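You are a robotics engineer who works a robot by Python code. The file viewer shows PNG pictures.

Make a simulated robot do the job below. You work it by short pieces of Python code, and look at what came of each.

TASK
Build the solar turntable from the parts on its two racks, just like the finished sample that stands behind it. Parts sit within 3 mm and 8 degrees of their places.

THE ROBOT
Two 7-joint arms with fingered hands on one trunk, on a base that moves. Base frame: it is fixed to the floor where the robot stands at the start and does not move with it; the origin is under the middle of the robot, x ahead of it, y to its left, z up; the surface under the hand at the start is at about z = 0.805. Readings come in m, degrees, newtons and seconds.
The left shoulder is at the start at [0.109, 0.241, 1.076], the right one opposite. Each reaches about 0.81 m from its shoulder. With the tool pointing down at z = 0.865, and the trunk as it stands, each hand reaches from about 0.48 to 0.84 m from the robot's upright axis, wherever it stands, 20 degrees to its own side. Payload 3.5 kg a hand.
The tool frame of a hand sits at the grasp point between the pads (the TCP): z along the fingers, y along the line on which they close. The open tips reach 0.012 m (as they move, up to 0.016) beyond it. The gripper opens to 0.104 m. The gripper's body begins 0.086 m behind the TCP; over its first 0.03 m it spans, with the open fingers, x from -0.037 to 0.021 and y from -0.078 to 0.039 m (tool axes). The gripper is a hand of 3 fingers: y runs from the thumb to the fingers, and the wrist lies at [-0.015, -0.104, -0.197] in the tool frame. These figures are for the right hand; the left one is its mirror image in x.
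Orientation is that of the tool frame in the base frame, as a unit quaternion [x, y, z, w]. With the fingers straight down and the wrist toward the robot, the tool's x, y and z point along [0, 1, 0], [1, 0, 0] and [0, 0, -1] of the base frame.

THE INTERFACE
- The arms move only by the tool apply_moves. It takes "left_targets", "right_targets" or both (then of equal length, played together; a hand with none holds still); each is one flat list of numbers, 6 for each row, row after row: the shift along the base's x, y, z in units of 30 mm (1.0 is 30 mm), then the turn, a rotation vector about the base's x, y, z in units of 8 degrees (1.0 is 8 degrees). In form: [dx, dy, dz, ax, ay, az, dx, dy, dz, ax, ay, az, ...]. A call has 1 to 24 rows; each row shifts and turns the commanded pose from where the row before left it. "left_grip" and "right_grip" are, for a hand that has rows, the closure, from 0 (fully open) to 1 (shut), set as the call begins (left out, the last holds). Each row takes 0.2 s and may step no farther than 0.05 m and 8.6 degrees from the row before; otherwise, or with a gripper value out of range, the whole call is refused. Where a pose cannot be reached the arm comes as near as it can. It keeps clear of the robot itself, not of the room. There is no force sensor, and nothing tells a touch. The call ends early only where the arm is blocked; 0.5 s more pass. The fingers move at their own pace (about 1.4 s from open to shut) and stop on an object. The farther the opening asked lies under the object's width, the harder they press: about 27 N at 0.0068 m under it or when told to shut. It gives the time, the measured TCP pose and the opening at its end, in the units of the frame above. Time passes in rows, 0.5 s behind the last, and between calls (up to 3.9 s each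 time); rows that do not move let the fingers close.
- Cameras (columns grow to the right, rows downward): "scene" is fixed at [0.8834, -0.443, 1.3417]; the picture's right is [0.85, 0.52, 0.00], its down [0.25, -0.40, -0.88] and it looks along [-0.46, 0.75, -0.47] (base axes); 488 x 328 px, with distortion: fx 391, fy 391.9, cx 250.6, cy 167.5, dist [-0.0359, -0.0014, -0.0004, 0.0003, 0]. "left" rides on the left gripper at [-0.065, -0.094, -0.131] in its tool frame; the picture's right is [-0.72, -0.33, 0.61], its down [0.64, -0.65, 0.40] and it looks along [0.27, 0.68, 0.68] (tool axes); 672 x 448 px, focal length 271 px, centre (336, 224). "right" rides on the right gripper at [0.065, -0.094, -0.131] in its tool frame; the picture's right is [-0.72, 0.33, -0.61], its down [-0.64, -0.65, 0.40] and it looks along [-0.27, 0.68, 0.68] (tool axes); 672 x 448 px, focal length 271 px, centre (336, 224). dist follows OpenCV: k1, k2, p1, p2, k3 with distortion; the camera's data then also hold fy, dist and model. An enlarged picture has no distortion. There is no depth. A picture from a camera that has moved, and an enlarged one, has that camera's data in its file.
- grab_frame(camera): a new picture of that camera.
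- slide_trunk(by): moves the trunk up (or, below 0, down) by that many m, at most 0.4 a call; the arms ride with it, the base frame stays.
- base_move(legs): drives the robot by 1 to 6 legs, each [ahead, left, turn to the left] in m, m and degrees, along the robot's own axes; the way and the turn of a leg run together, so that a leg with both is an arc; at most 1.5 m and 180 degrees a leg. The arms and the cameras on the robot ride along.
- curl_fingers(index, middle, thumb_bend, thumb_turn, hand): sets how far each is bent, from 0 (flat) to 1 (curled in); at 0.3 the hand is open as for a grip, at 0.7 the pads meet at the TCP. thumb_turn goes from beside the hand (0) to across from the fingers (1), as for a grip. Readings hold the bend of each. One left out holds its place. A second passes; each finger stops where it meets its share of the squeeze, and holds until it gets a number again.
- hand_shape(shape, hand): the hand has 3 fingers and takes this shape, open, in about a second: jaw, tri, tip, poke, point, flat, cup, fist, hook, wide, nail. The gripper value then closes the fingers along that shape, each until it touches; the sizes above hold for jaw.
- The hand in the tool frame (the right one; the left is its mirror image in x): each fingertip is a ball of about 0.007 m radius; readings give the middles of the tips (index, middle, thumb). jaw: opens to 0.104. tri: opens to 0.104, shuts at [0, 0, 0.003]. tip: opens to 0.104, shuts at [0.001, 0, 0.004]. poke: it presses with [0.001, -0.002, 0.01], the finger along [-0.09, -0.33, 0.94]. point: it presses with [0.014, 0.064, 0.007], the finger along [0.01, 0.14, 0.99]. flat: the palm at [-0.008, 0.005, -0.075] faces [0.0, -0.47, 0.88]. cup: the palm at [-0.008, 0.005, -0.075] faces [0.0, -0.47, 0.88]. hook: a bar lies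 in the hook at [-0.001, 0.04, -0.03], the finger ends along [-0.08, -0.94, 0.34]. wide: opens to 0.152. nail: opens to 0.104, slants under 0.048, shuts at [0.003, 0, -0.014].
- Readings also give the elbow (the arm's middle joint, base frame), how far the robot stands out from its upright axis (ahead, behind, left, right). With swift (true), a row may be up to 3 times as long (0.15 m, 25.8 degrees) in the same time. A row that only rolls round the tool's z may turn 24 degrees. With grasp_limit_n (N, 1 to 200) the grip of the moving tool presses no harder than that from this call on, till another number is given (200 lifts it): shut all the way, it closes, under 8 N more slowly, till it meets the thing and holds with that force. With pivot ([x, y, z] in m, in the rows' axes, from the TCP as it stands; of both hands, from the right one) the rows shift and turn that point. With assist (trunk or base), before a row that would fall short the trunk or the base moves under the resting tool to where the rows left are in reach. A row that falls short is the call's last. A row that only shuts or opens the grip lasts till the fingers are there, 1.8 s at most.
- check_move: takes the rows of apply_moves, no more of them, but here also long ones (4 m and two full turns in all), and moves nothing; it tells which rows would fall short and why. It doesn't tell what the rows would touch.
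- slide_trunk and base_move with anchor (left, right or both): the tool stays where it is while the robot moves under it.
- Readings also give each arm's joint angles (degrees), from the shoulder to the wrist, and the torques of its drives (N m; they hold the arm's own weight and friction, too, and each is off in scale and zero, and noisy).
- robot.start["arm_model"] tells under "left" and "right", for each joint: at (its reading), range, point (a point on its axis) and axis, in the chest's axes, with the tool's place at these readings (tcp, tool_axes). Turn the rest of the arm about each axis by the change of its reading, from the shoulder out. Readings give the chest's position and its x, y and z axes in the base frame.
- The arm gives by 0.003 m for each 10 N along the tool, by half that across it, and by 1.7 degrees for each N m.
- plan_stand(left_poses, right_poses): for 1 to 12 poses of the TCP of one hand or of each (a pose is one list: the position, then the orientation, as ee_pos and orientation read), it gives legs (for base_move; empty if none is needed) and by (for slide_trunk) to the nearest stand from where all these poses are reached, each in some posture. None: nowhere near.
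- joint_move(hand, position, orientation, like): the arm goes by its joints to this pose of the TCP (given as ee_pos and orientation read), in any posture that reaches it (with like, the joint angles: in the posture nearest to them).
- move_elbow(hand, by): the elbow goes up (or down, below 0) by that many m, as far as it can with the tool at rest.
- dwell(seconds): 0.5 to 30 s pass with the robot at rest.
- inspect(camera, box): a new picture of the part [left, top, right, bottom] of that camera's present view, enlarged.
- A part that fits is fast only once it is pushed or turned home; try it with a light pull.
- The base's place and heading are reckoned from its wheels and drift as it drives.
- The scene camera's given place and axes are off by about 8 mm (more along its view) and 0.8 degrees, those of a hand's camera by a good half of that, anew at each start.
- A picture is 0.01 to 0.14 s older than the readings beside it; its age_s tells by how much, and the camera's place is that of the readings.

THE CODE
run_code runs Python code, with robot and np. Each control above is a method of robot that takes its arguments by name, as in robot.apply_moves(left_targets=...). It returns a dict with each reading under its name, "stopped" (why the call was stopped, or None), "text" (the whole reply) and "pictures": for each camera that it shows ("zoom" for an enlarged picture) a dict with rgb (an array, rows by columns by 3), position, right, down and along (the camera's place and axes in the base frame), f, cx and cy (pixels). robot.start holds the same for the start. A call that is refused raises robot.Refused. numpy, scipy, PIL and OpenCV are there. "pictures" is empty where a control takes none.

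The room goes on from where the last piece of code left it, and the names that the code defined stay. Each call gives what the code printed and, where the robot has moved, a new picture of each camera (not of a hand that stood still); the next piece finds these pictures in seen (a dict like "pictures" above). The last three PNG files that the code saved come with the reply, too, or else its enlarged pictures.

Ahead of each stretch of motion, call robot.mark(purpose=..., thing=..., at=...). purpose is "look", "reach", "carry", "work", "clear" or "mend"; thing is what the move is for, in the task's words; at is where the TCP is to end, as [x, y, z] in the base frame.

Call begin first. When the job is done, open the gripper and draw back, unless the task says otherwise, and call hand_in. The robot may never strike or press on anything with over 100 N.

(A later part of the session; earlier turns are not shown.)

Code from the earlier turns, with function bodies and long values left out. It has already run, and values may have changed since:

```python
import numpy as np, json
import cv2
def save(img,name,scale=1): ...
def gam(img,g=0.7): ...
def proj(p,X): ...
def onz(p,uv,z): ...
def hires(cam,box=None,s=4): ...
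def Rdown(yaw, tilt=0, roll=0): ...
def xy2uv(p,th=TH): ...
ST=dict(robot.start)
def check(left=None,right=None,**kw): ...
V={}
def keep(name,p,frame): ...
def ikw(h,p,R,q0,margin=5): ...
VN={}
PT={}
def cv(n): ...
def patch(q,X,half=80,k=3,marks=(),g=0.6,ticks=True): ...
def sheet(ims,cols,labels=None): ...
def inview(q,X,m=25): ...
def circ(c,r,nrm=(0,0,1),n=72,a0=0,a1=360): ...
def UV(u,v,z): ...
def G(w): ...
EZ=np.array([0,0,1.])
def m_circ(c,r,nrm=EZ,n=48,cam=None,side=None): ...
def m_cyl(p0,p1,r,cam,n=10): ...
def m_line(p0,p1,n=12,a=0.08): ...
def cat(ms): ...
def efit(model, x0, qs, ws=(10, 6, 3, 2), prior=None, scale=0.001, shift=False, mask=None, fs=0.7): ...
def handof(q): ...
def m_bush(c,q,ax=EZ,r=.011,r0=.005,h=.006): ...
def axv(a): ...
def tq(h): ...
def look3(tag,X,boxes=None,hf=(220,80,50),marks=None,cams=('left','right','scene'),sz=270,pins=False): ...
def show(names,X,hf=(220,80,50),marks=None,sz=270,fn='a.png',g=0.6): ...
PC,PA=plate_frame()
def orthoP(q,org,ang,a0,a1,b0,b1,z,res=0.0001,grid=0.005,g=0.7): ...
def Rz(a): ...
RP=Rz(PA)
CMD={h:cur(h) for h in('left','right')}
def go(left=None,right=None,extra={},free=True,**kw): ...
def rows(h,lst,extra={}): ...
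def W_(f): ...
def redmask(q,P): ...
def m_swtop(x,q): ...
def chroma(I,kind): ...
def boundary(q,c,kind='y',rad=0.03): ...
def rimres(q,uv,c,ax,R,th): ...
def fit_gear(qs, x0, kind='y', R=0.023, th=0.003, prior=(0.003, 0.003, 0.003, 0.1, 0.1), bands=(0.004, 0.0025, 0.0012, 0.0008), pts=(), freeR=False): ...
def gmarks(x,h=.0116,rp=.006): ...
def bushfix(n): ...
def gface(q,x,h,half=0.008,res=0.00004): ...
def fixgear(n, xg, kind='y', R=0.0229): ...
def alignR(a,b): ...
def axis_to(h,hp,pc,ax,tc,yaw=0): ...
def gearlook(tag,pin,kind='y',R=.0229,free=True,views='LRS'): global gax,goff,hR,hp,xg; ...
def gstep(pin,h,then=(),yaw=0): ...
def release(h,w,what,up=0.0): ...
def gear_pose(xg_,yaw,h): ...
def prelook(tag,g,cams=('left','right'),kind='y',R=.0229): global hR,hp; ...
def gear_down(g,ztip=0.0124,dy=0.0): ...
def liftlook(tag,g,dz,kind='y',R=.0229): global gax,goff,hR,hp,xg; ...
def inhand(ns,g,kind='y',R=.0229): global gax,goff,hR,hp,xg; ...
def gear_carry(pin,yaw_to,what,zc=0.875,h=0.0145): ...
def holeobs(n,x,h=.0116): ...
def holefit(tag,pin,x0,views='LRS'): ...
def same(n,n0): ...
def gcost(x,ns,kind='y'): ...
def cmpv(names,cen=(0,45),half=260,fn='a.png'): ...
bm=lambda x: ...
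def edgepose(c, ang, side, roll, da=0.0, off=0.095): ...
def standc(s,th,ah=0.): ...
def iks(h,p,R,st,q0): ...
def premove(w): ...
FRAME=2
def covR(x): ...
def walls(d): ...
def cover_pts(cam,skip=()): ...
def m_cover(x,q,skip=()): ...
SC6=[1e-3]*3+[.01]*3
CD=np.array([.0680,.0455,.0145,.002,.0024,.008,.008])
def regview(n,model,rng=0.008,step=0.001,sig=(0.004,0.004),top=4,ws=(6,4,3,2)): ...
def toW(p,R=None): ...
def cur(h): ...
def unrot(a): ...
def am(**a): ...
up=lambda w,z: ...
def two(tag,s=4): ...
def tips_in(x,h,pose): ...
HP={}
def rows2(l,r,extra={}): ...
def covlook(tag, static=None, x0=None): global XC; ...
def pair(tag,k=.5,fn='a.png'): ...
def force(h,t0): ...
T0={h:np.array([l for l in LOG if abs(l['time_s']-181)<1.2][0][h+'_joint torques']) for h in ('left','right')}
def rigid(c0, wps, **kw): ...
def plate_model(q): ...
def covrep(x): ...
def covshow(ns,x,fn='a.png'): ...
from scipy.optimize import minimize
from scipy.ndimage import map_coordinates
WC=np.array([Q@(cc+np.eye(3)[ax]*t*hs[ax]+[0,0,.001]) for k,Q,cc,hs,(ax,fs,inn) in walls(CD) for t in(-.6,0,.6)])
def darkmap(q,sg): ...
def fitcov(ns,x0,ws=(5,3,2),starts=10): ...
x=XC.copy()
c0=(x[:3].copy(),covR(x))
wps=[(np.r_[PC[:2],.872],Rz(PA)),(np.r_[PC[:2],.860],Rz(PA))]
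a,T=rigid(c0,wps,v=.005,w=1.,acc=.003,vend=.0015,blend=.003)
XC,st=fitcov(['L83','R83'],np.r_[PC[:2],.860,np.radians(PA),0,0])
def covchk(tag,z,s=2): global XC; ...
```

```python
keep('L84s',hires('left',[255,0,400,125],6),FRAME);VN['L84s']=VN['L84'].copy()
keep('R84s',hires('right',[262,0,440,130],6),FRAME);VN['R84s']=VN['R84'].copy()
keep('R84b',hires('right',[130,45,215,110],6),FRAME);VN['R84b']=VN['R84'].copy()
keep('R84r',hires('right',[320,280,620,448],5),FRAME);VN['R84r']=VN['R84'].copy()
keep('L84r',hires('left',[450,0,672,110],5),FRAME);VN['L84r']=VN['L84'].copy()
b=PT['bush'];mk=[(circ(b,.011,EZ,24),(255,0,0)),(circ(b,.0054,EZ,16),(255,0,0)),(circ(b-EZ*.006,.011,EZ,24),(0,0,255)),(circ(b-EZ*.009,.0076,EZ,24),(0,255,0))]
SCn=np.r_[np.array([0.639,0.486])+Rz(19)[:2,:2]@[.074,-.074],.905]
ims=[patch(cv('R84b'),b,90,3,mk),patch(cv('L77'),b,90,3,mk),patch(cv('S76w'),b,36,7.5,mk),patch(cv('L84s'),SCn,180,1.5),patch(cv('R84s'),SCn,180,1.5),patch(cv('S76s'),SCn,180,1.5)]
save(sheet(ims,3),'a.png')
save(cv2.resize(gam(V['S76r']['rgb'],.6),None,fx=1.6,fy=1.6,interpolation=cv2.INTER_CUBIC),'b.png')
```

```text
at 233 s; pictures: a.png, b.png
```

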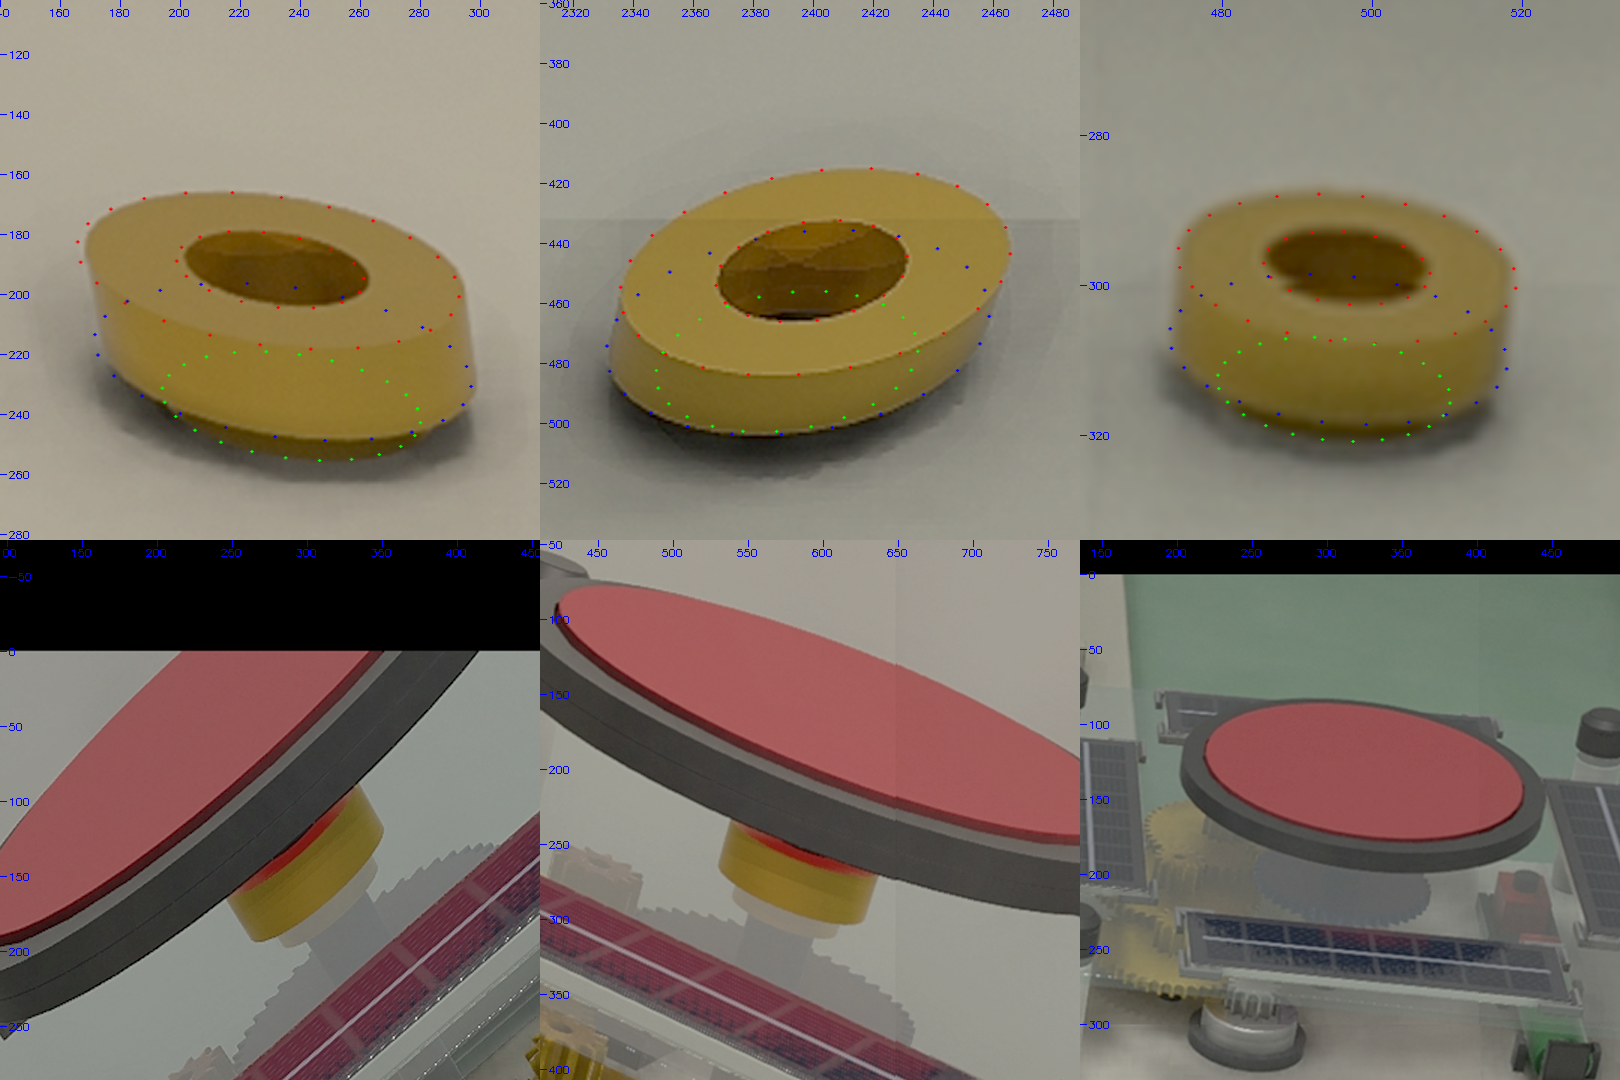

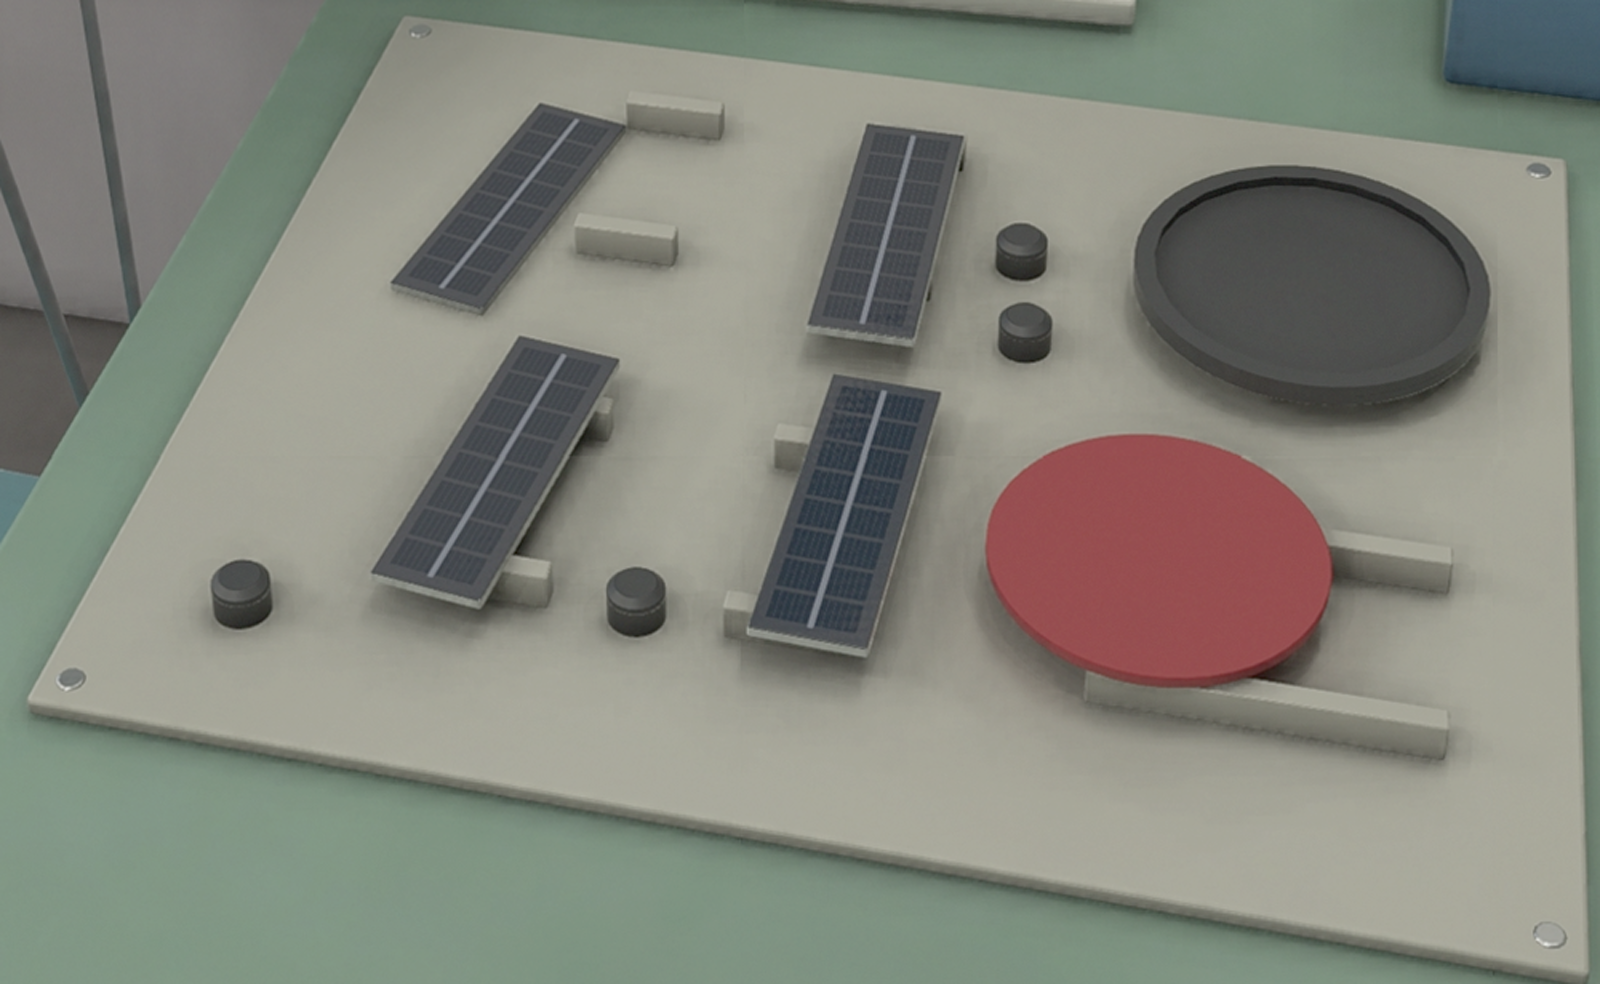

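```python
ims=[patch(cv('L84s'),[305,130],90,3.6,g=.6),patch(cv('R84s'),[585,265],90,3.6,g=.6)]
for n in ('L82','R82','L83','R83','L72s'):
    q=cv(n);ims.append(patch(q,SCn,60*q['f']/1085,324/(60*q['f']/1085),g=.6))
ims=[cv2.resize(i,(620,620)) for i in ims[:4]+ims[5:]]
save(sheet(ims,3),'a.png')
```

```text
Traceback (most recent call last):
  File "code165", line 3, in <module>
    q=cv(n);ims.append(patch(q,SCn,60*q['f']/1085,324/(60*q['f']/1085),g=.6))
                       ~~~~~^^^^^^^^^^^^^^^^^^^^^^^^^^^^^^^^^^^^^^^^^^^^^^^^
  File "code21", line 20, in patch
    for x in range(int(np.ceil(l/stp))*stp,l+2*half,stp): cv2.line(im,(int((x-l)*k),0),(int((x-l)*k),6),(0,0,255),1);cv2.putText(im,str(x),(int((x-l)*k)-12,16),0,0.35,(0,0,255),1)
             ~~~~~^^^^^^^^^^^^^^^^^^^^^^^^^^^^^^^^^^^^^^
TypeError: 'float' object cannot be interpreted as an integer
at 233 s; pictures: none, as the robot has not moved
```

```python
ims=[patch(cv('L84s'),[305,130],90,3.6,g=.6),patch(cv('R84s'),[585,265],90,3.6,g=.6)]
for n in ('L82','R82','R83','L72s'):
    q=cv(n);hf=int(60*q['f']/1085);ims.append(patch(q,SCn,hf,324/hf,g=.6))
save(sheet([cv2.resize(i,(620,620)) for i in ims],3),'a.png')
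```

```text
at 233 s; pictures: a.png
```

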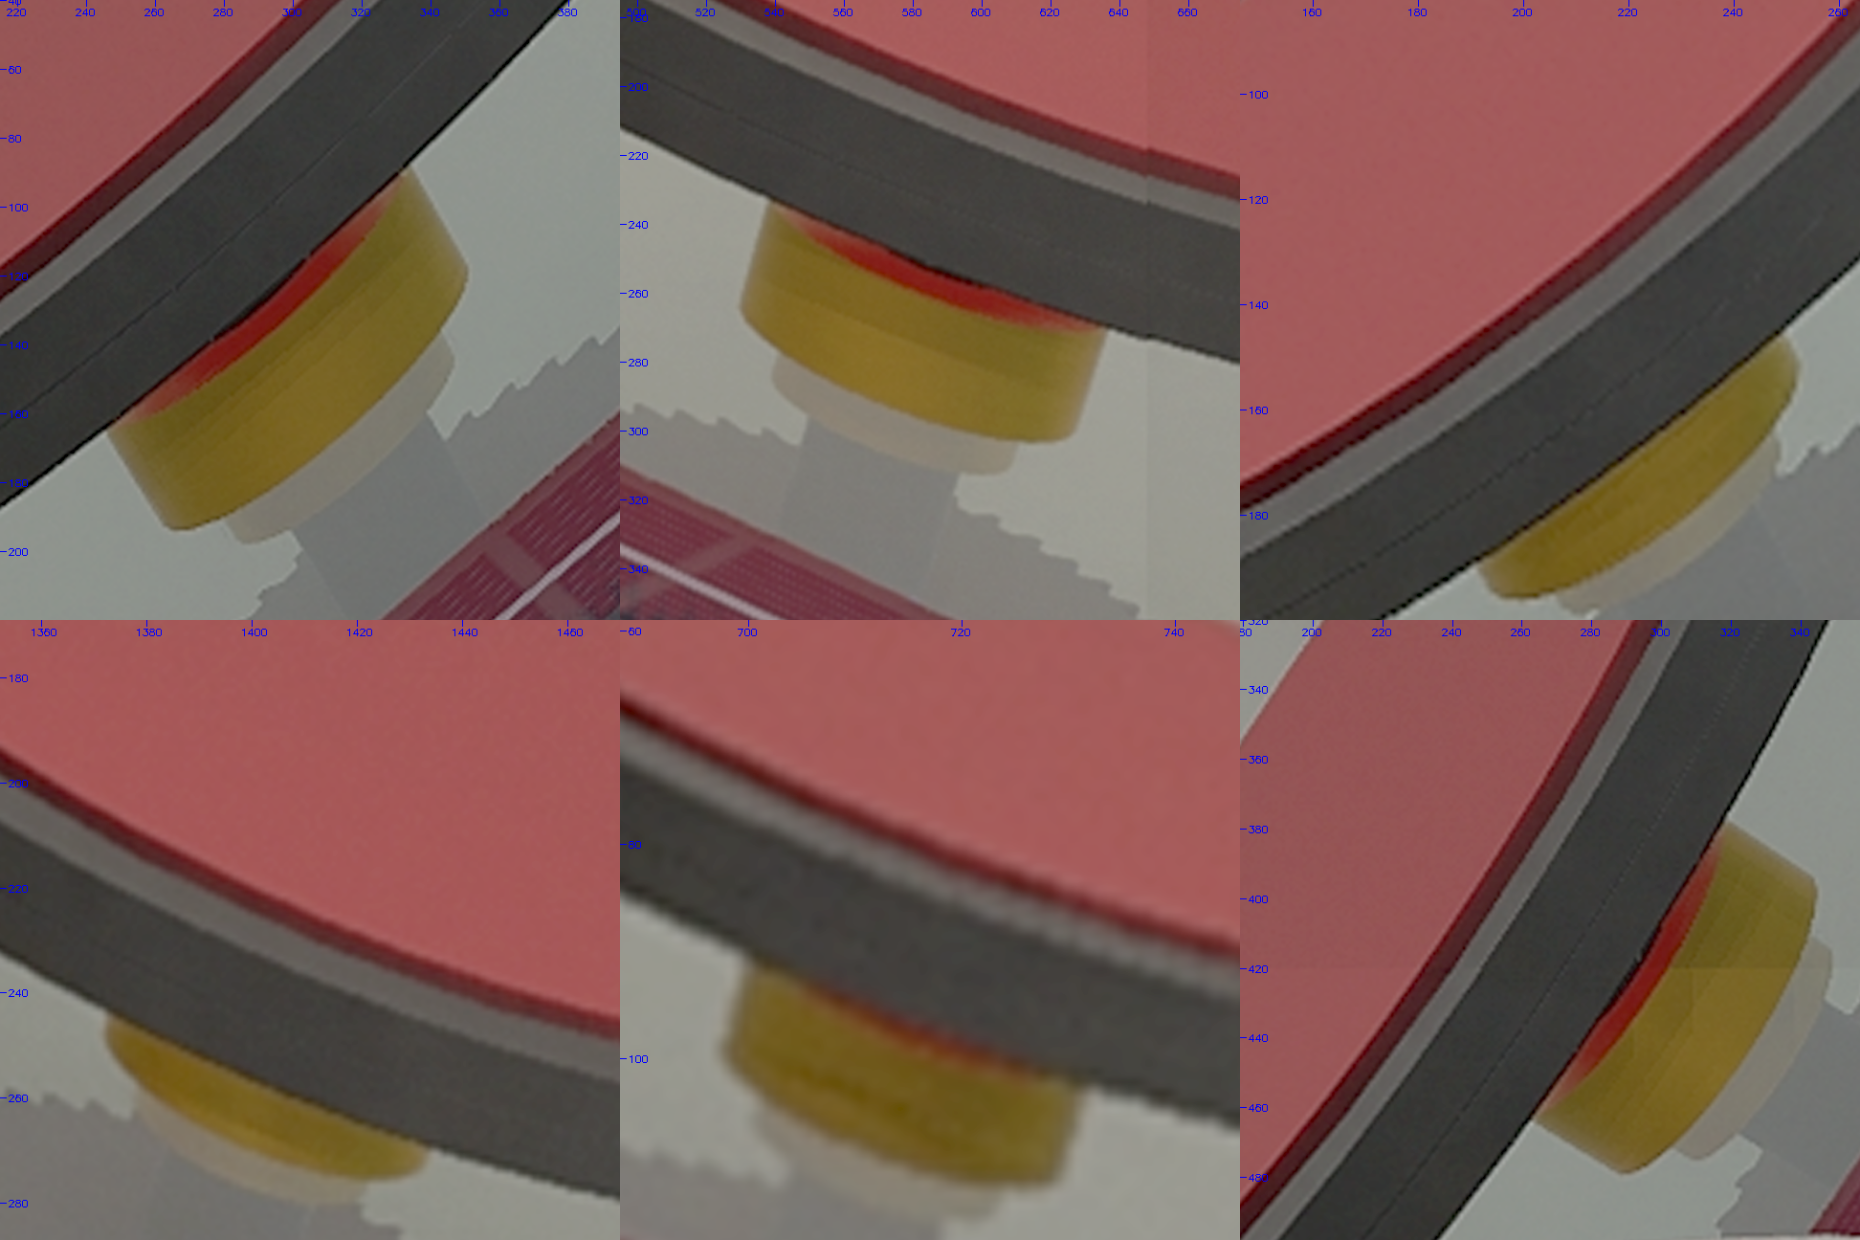

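```python
ZR=.8038;q=cv('S76r')
CAP=[onz(q,np.array(uv)/1.6,ZR+.0105)*[1,1,0]+[0,0,ZR] for uv in ((1021,234),(1025,314),(636,579),(241,572))]
KD=np.array([.007,.008,.005,.0105])
def m_cap(c,q,d=None,ax=EZ):
    r,h,rt,ht=KD if d is None else d;cam=q['position']
    return cat([m_cyl(c,c+ax*h,r,cam,5),m_circ(c,r,ax,28,cam,'near'),m_circ(c+ax*ht,rt,ax,24)])
cands=['S76r','L72w','L84r','R84r','R76','L76','L65','R83']
for i,c in enumerate(CAP): print(i,c,[n for n in cands if inview(cv(n),c)])
x,st=efit(lambda x,q:m_cap(x[:3],q,x[3:]),np.r_[CAP[0],KD],[cv('S76r'),cv('L72w'),cv('L84r')],ws=(12,8,5,3,2),prior=[.003,.003,.001]+[.002]*4);print(x,st)
ims=[patch(cv(n),x[:3]+[0,0,.005],hf,270/hf,[(m_cap(x[:3],cv(n),x[3:])[0],(255,0,0))]) for n,hf in (('S76r',30),('L72w',67),('L84r',90))]
save(sheet([cv2.resize(i,(540,540)) for i in ims],3),'a.png');save(gam(V['R84r']['rgb'],.6),'b.png')
```

```text
0 [0.6037 0.1688 0.8038] ['S76r', 'L72w', 'R84r', 'R76']
1 [0.6193 0.1392 0.8038] ['S76r', 'L72w', 'R84r', 'R76']
2 [0.5838 0.0063 0.8038] ['S76r']
3 [ 0.5032 -0.0395  0.8038] ['S76r']
[0.604  0.1687 0.804  0.0069 0.008  0.0049 0.0105] [(43, 48, 0.36), (43, 48, 0.34), (0, 48, 0)]
at 233 s; pictures: a.png, b.png
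```

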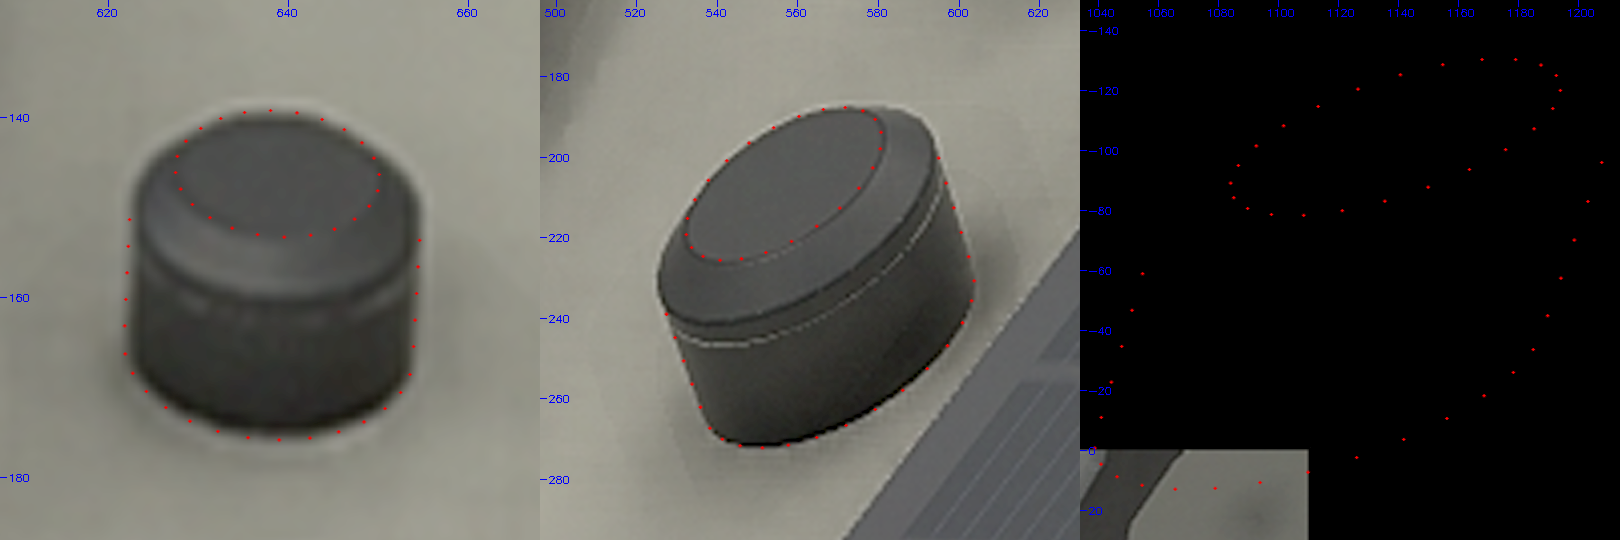

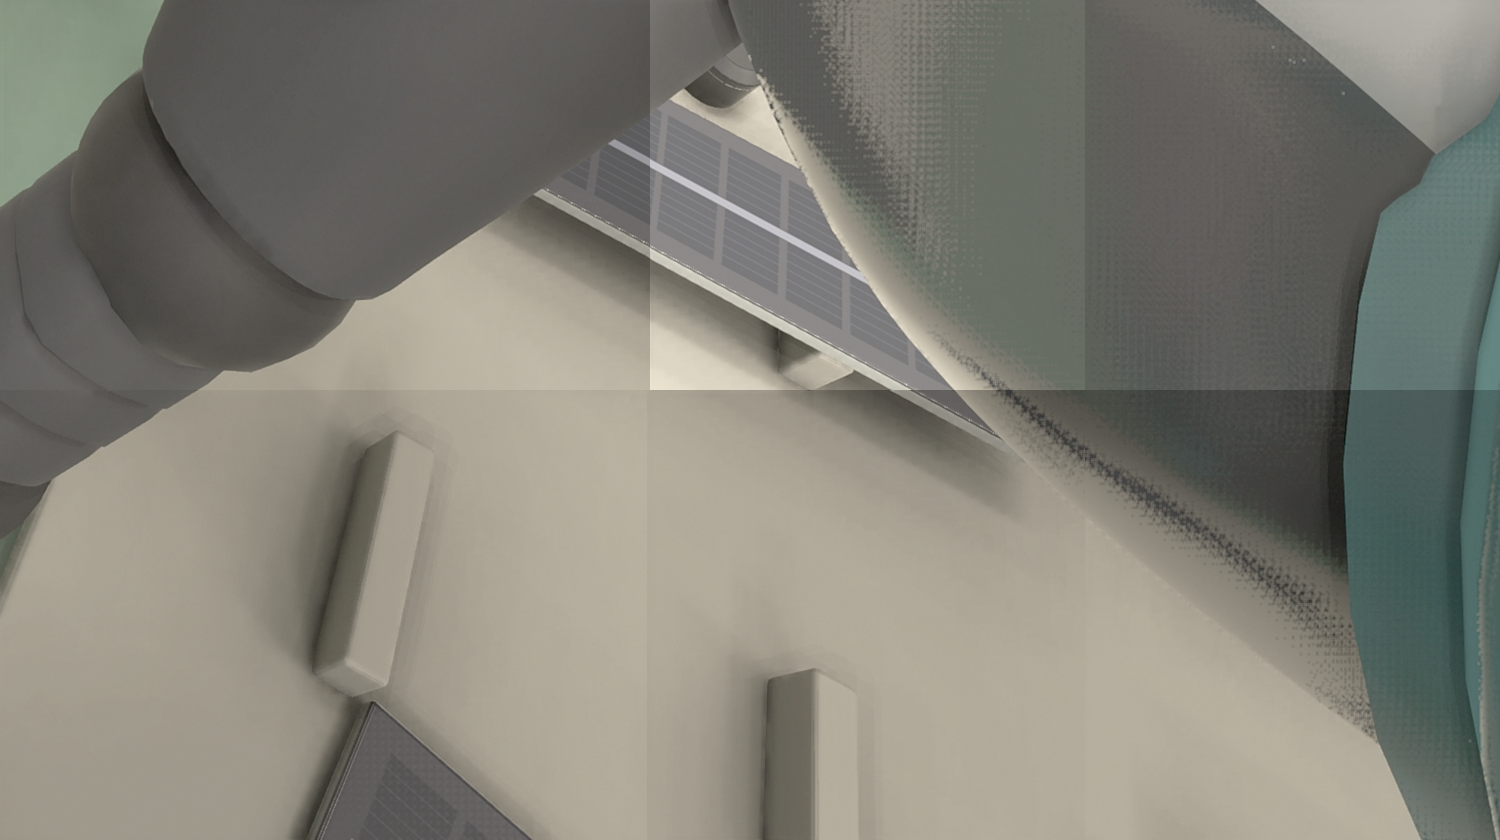

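```python
KD=np.array([.007,.0085,.0049,.0105])
for i in range(4):
    ns=['S76r']+(['L72w'] if i<2 else [])
    x,st=efit(lambda x,q:m_cap(x,q),CAP[i],[cv(n) for n in ns],ws=(8,5,3,2),prior=[.003,.003,.00005]);CAP[i]=x;print(i,x,xy2uv(x),st)
def panR(x): return alignR(EZ,axv(x[4:6]))@Rz(np.degrees(x[3]))
PD=np.array([.014,.045,.003])
def m_pan(x,q,d=None):
    # x: centre of the top face, yaw of the short axis, slopes
    w,l,t=PD if d is None else d;R=panR(x);c=x[:3];cam=R.T@(q['position']-c);ms=[]
    for ax,hs,ho,n in ((0,w,l,16),(1,l,w,7)):
        for sg in (1,-1):
            e=np.eye(3);m=e[ax]*sg*hs;o=e[1-ax]*ho
            ms.append(m_line(c+R@(m-o),c+R@(m+o),n))
            if (cam-m)[ax]*sg>0: ms.append(m_line(c+R@(m-o-e[2]*t),c+R@(m+o-e[2]*t),n))
    return cat(ms)
PN={}
for k in 'ABCD':
    a,b=PT[k+'0'],PT[k+'1'];d=a-b;x0=np.r_[(a+b)/2,np.arctan2(d[1],d[0])-np.pi/2,0,0]
    ns=[n for n in ('S76r','S0','R0','R3','L72w') if inview(cv(n),x0[:3])]
    x,st=efit(lambda x,q:m_pan(x[:6],q,x[6:]),np.r_[x0,PD],[cv(n) for n in ns],ws=(5,3,2),prior=[.002]*3+[.03]*3+[.001]*3,scale=SC6+[1e-3]*3);PN[k]=x[:6];print(k,ns,x[:3],xy2uv(x[:3]),np.degrees(x[3:6]).round(1),x[6:]*1000,st)
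ims=[orthoP(cv(n),UV(.58,-.11,0),19,-.16,.2,-.14,.14,z,res=0.0004,grid=0.02,g=.6) for n,z in (('S76r',.8138),('R0',.8138))]
save(np.hstack(ims),'a.png')
```

```text
0 [0.6041 0.1687 0.804 ] [ 0.6261 -0.0372  0.804 ] [(43, 48, 0.39), (44, 48, 0.43)]
1 [0.6196 0.139  0.804 ] [ 0.6311 -0.0703  0.804 ] [(43, 48, 0.39), (45, 48, 0.44)]
2 [0.5842 0.0054 0.8038] [ 0.5542 -0.1851  0.8038] [(41, 48, 0.38)]
3 [ 0.5033 -0.0403  0.8038] [ 0.4628 -0.202   0.8038] [(43, 48, 0.41)]
A ['S76r', 'S0', 'R0', 'R3'] [0.4718 0.1185 0.8067] [ 0.4847 -0.0416  0.8067] [ 7.4 -0.1  0.1] [13.8914 45.0498  2.4738] [(57, 69, 0.42), (67, 69, 0.24), (62, 62, 0.53), (52, 53, 0.38)]
B ['S76r', 'S0', 'R0', 'R3', 'L72w'] [0.5729 0.1507 0.8167] [ 0.5908 -0.0441  0.8167] [18.7 -0.5 -0. ] [13.8665 45.0599  2.355 ] [(69, 69, 0.48), (62, 69, 0.43), (61, 62, 0.41), (68, 69, 0.21), (57, 69, 0.35)]
C ['S76r', 'S0', 'R0', 'R3'] [0.5355 0.0209 0.8166] [ 0.5131 -0.1546  0.8166] [11.5  0.1 -0.1] [13.9407 44.8906  2.5204] [(68, 69, 0.27), (68, 69, 0.26), (66, 69, 0.46), (51, 62, 0.15)]
D ['S76r', 'S0', 'R0', 'R3'] [0.6156 0.0513 0.8167] [ 0.5987 -0.1519  0.8167] [16.7 -0.6 -0.3] [13.8514 44.8896  2.317 ] [(69, 69, 0.55), (67, 69, 0.58), (68, 69, 0.38), (48, 62, 0.15)]
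at 233 s; pictures: a.png
```

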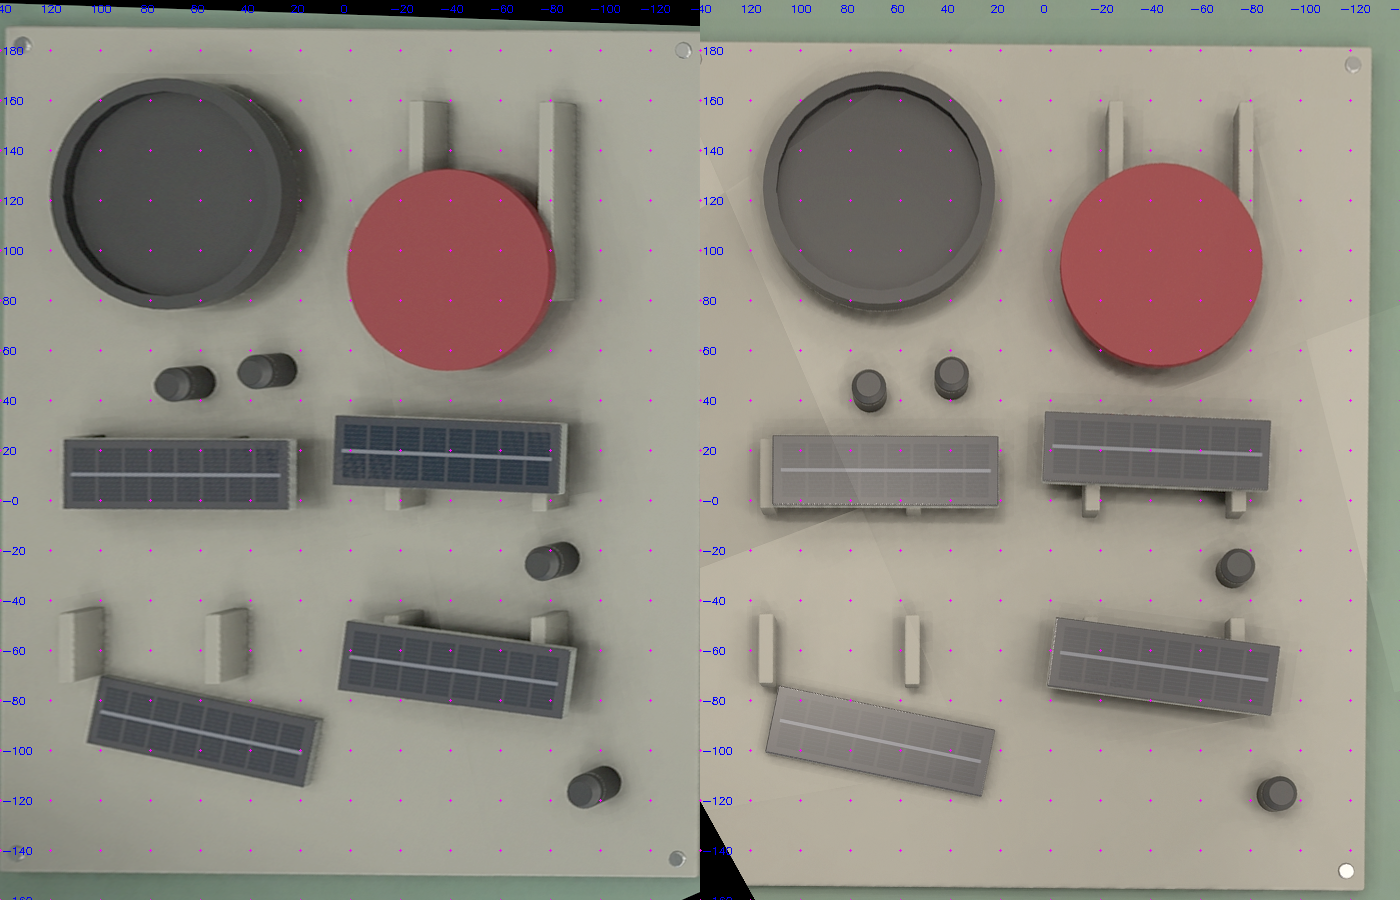

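```python
ebp=RP[:,1]
bz=PT['bush'].copy()
Rb=Rdown(8);pb=np.r_[bz[:2],bz[2]+.0025-.0147]-Rb@np.array([-0.0025,-0.0012,0])
Rc=Rdown(87);pc_=np.r_[CAP[0][:2],.875]
for h,p,R in (('left',pb,Rb),('right',pc_,Rc),('right',pc_-[0,0,.058],Rc)):
    q,e,el=ikw(h,p,R,np.array(ST[h+'_joint angles']));print(h,q.round(0),round(e,5),xy2uv(el).round(3))
for f in ('P1','P2','P3','P4'):
    for yaw in (45,65):
        q,e,el=ikw('right',W_(f)+[0,0,.016],Rdown(yaw),np.array(ST['right_joint angles']));print(f,yaw,q.round(0),round(e,5),xy2uv(el).round(3))
pl,Rl=CMD['left'];pr,Rr0=CMD['right']
wl=[(pl+ebp*.016,Rl),(np.r_[(pl+ebp*.02)[:2],.885],Rl),(np.r_[pb[:2],.86],Rb),(pb+EZ*.02,Rb)]
wr=[(pr-ebp*.016,Rr0),(np.r_[(pr-ebp*.02)[:2],.885],Rr0),(pc_,Rc)]
check(left=wl,right=wr,acc=.01,vend=.005,blend=.02)
```

```text
left [ 67.  -7. -66.  37.  36. -46.  25.] 3e-05 [0.365 0.508 1.06 ]
right [ 57.  72. -61.  84. 112. -56. -60.] 7e-05 [ 0.337 -0.21   1.134]
right [ 54.  68. -66.  77. 115. -50. -68.] 0.0 [ 0.346 -0.198  1.113]
P1 45 [ 46.  40. -69. 135.  18. -89.  64.] 8e-05 [ 0.381 -0.095  1.013]
P1 65 [ 50.  47. -69. 134.  31. -71.  45.] 0.0 [ 0.382 -0.123  1.04 ]
P2 45 [ 59.  36. -67. 105.  34. -71.  49.] 1e-05 [ 0.425 -0.069  1.049]
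P2 65 [ 64.  40. -70. 101.  50. -57.  26.] 0.0 [ 0.429 -0.085  1.07 ]
P3 45 [ 55.  61. -63. 110.  46. -55.  38.] 0.0 [ 0.367 -0.175  1.095]
P3 65 [ 61.  63. -68. 104.  68. -46.   5.] 0.0 [ 0.371 -0.179  1.111]
P4 45 [ 34.  76. -56. 139.  30. -58.  57.] 0.00894 [ 0.3   -0.224  1.118]
P4 65 [ 42.  81. -65. 136.  44. -43.  32.] 2e-05 [ 0.296 -0.232  1.145]
15 rows: every row is in reach
left fingertips at the last pose, as now bent (base frame): [[0.606, 0.575, 0.816], [0.553, 0.577, 0.869], [0.503, 0.562, 0.82]]
right fingertips at the last pose, as now bent (base frame): [[0.608, 0.215, 0.87], [0.614, 0.162, 0.922], [0.6, 0.11, 0.874]]
at 235 s; pictures: scene
```

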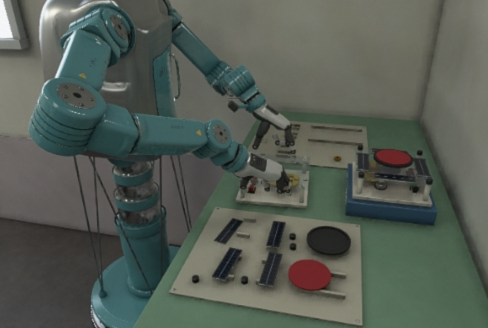

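```python
robot.mark(purpose="clear", thing="clear cover", at=[float(x) for x in pl+ebp*.014])
rows2([ebp*d for d in (.003,.005,.005)],[-ebp*d for d in (.003,.006,.007)])
pl,Rl=CMD['left'];pr,Rr0=CMD['right']
wl=[(np.r_[(pl+ebp*.008)[:2],.885],Rl),(np.r_[pb[:2],.862],Rb),(pb+EZ*.018,Rb)]
wr=[(np.r_[(pr-ebp*.008)[:2],.885],Rr0),(pc_,Rc)]
robot.mark(purpose="reach", thing="brass bush", at=[float(x) for x in pb])
go(left=wl,right=wr,acc=.01,vend=.005,blend=.02,extra=dict(left_grip=G(0.032)))
X=bz;ns=look3('85',X,boxes={'left':(70,70)},cams=('left','scene'))
keep('S85p',hires('scene',[225,140,325,212],6),1)
regview('L85',lambda q:m_bush(bz,q,EZ,.011,.0054,.006),rng=.003,sig=(.0007,.0015))
hp,hR=handof(cv('L85'));T=np.array(ST['left_fingertips'])[[0,2]]@hR.T+hp
print('tips',((T-bz)@Rz(8)*1000).round(1),'hand-cmd',((hp-CMD['left'][0])*1000).round(1),ST['left_width'])
show(ns,X,hf=(300,60),marks=lambda q:[(m_bush(bz,q,EZ,.011,.0054,.006)[0],(255,0,0))])
save(cv2.resize(gam(V['S85p']['rgb'],.7),None,fx=1.8,fy=1.8,interpolation=cv2.INTER_CUBIC),'b.png')
```

```text
left 15 rows; err mm [-1.4  0.8  0.2] deg [-0.01  0.16 -0.13] w 0.0312 elbow uv [0.369 0.519 1.074] tq [15.14, -1.58, 3.24, 2.17]
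right 15 rows; err mm [-1.1 -0.9  0.2] deg [-0.11  0.12 -0.04] w 0.1009 elbow uv [ 0.335 -0.209  1.125] tq [9.7, 6.51, 4.14, -0.05]
L85 pose fix mm [ 0.4 -0.4 -0.4] deg [-0. -0. -0.] inl 66 / 73 0.21
tips [[ 23.6  -0.2  19.6]
 [-23.3   0.1  19.7]] hand-cmd [ 0.2 -0.4 -0.7] 0.0312
at 239 s; pictures: scene, right, left, a.png, b.png
```

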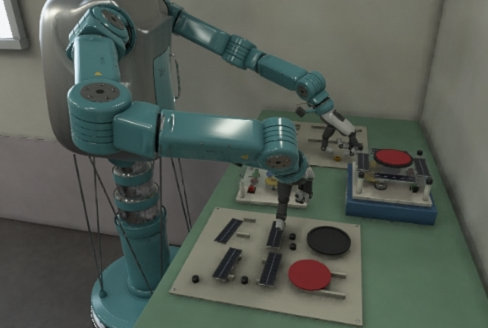

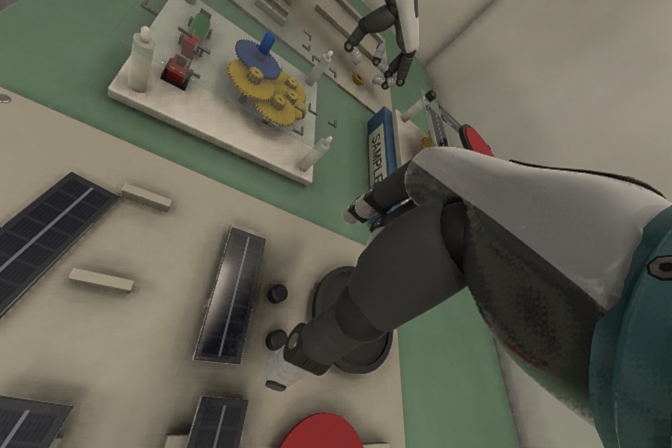

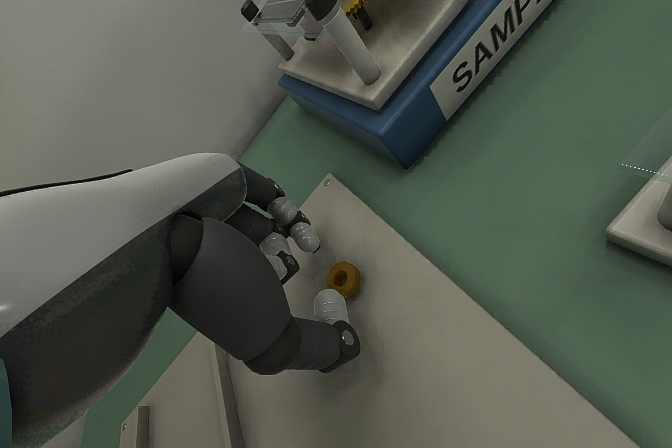

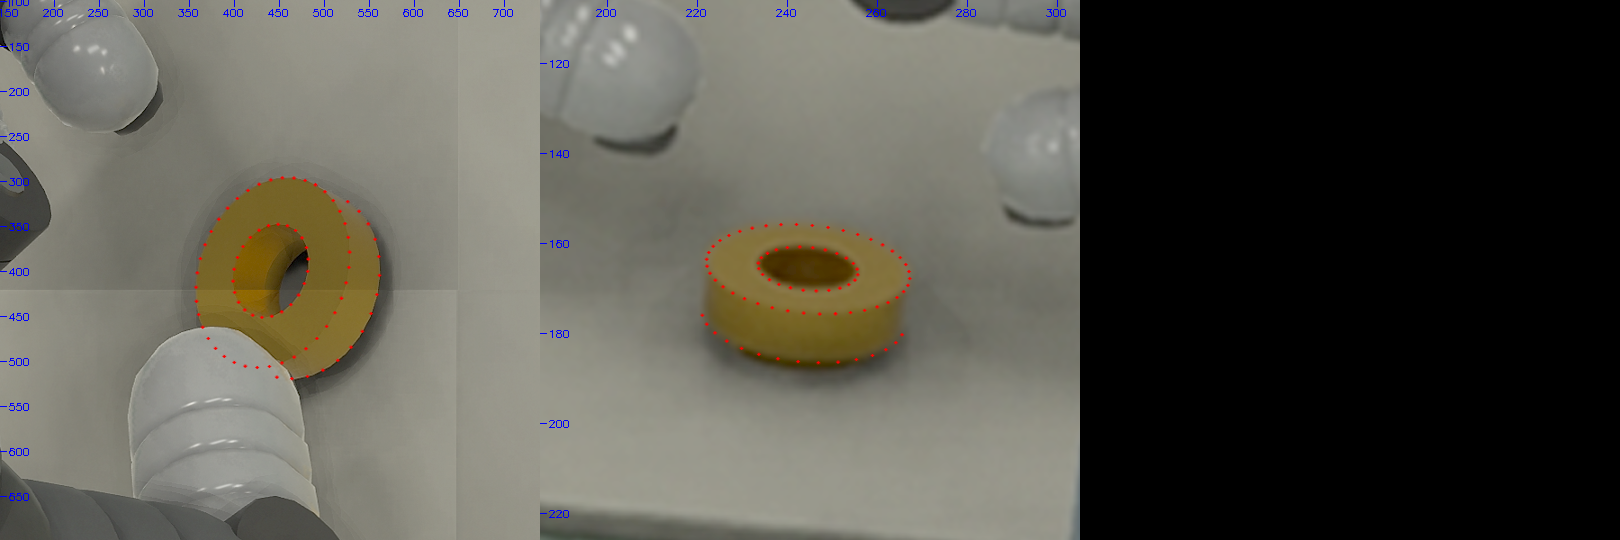

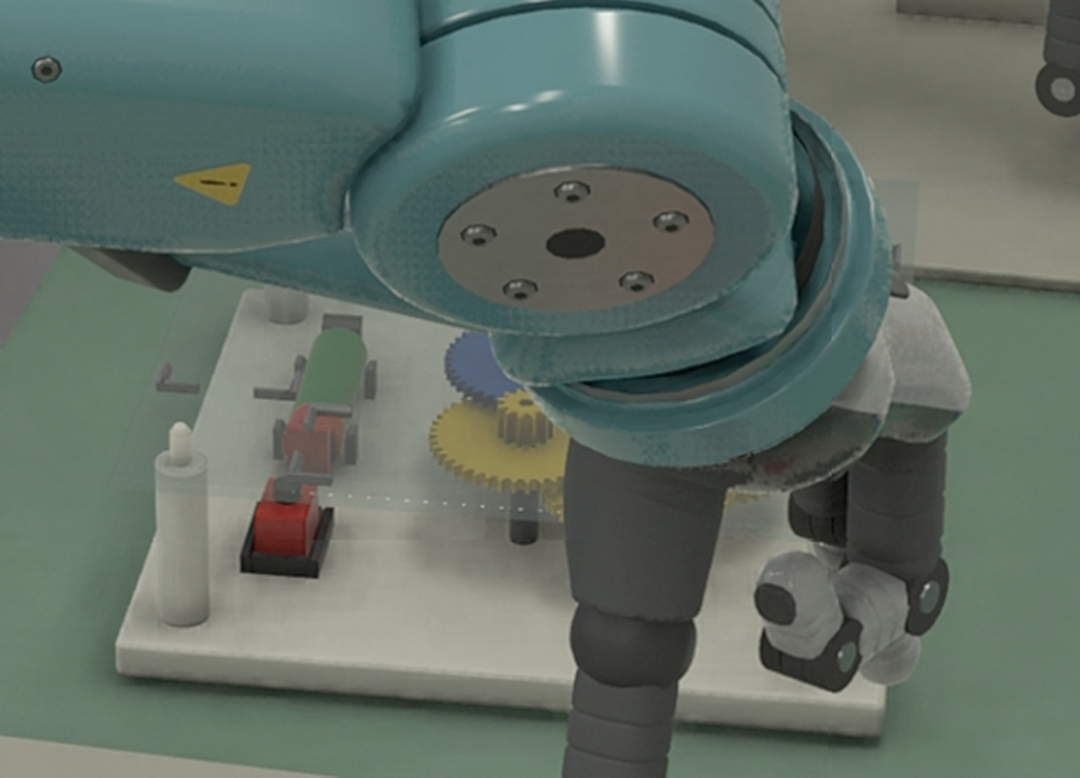

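```python
p0,R0=CMD['left']
go([(p0+Rz(8)@[.0005,0,-.0174],R0)],acc=.005,vend=.002,free=False)
rows('left',[(0,0,0),(0,0,0),(0,0,0),(0,0,0)],extra=dict(left_grip=1.0,grasp_limit_n=8))
ns=look3('86',X,boxes={'left':(70,70)},cams=('left','scene'))
def m_bush2(x,q): return m_bush(x[:3],q,axv(x[3:5]),.011,.0054,.006)
xb,st=efit(m_bush2,np.r_[bz,0,0],[cv(n) for n in ns],ws=(14,8,5,3,2),prior=[.003]*3+[.1,.1],scale=[1e-3]*3+[.02,.02]);print(xb,st)
hp,hR=handof(cv('L86'));goff,gax=hR.T@(xb[:3]-hp),hR.T@axv(xb[3:5]);print(goff,gax,ST['left_width'],ST['left_fingertips'])
show(ns,X,hf=(250,50),marks=lambda q:[(m_bush2(xb,q)[0],(255,0,0))])
```

```text
left 4 rows; err mm [-0.   0.2  1.9] deg [ 0.08  0.02 -0.08] w 0.0312 elbow uv [0.377 0.513 1.077] tq [15.1, -2.01, 2.78, 1.77]
[0.5566 0.5699 0.8125 0.008  0.0078] [(11, 79, 0.45), (71, 79, 0.36)]
[-0.0013  0.0004 -0.008 ] [ 0.0066  0.0081 -0.9999] 0.0154 [[-0.0033, 0.0148, -0.0134], [0.009, -0.0039, -0.0562], [-0.0026, -0.0169, -0.0152]]
at 242 s; pictures: scene, left, a.png
```

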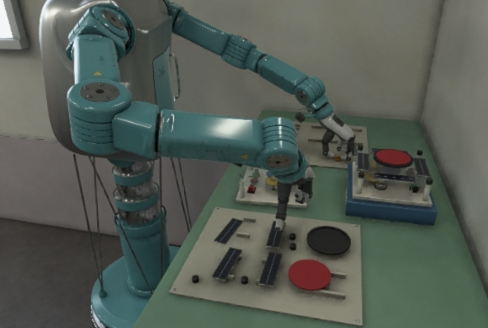

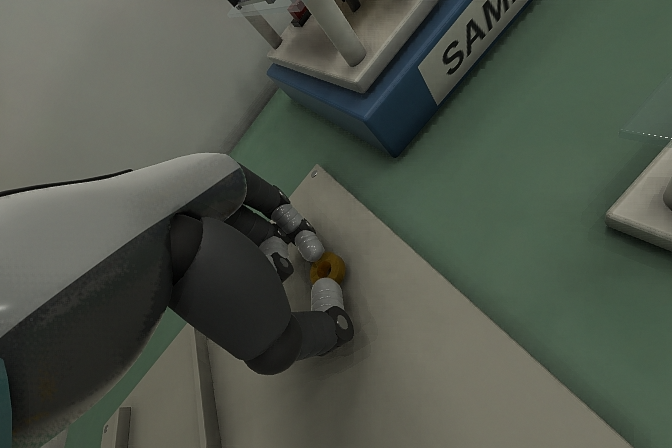

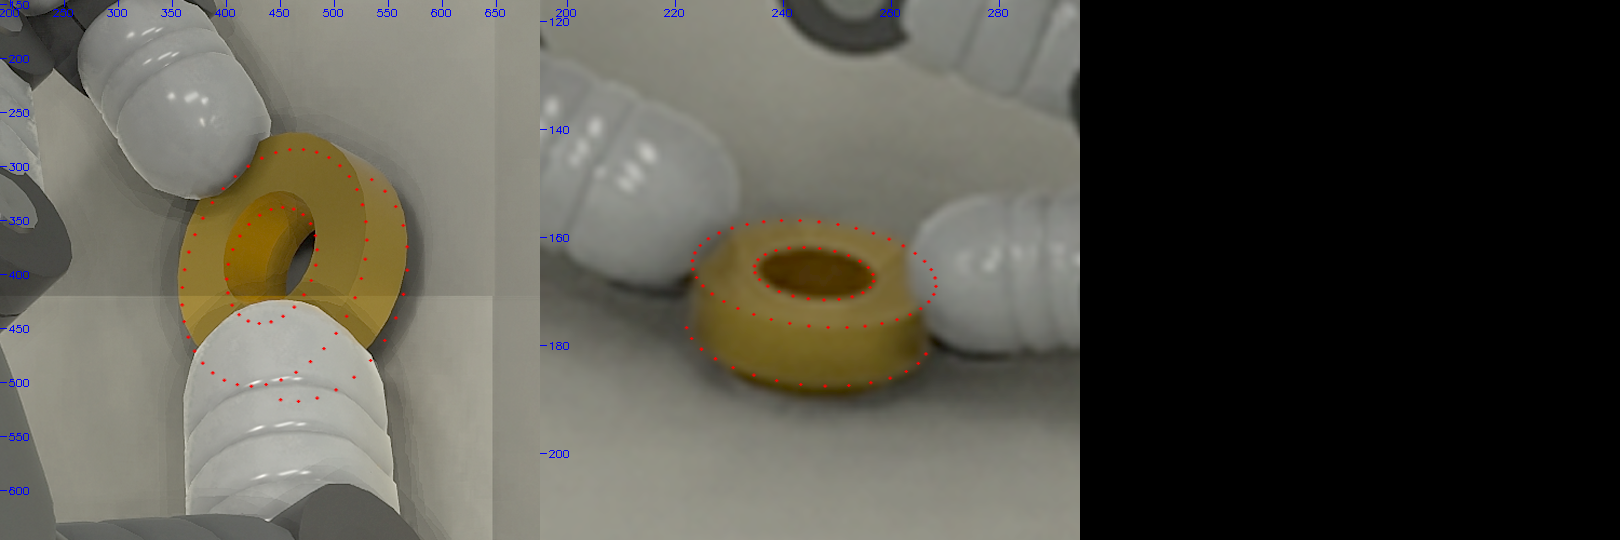

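```python
xs,st=efit(m_bush2,np.r_[bz,0,0],[cv('S86')],ws=(4,3,2),prior=[.003,.003,.0001,.005,.005],scale=[1e-3]*3+[.02,.02]);xs0,_=efit(m_bush2,np.r_[bz,0,0],[cv('S85')],ws=(4,3,2),prior=[.003,.003,.0001,.005,.005],scale=[1e-3]*3+[.02,.02]);print(xs,xs0,st)
xb=np.r_[bz+(xs-xs0)[:3]*[1,1,0],0,0]
regview('L86',lambda q:m_bush2(xb,q),rng=.004,sig=(.0007,.0015))
hp,hR=handof(cv('L86'));goff,gax=hR.T@(xb[:3]-hp),hR.T@axv(xb[3:5]);T=np.array(ST['left_fingertips'])[[0,2]]@hR.T+hp
print(goff,gax,((T-xb[:3])@Rz(8)*1000).round(1),((hp-CMD['left'][0])*1000).round(1))
show(ns,X,hf=(250,50),marks=lambda q:[(m_bush2(xb,q)[0],(255,0,0))])
```

```text
[0.5569 0.5693 0.8128 0.0004 0.001 ] [ 0.5558  0.5703  0.8128 -0.0006  0.0019] [(71, 79, 0.38)]
L86 pose fix mm [ 0.2  0.5 -1.5] deg [-0.  0.  0.] inl 60 / 67 0.23
[-0.0027  0.0005 -0.0099] [-0.0001 -0.001  -1.    ] [[ 14.3  -0.6   3.5]
 [-17.4   0.2   5.3]] [-0.5 -1.3  1.6]
at 242 s; pictures: a.png
```

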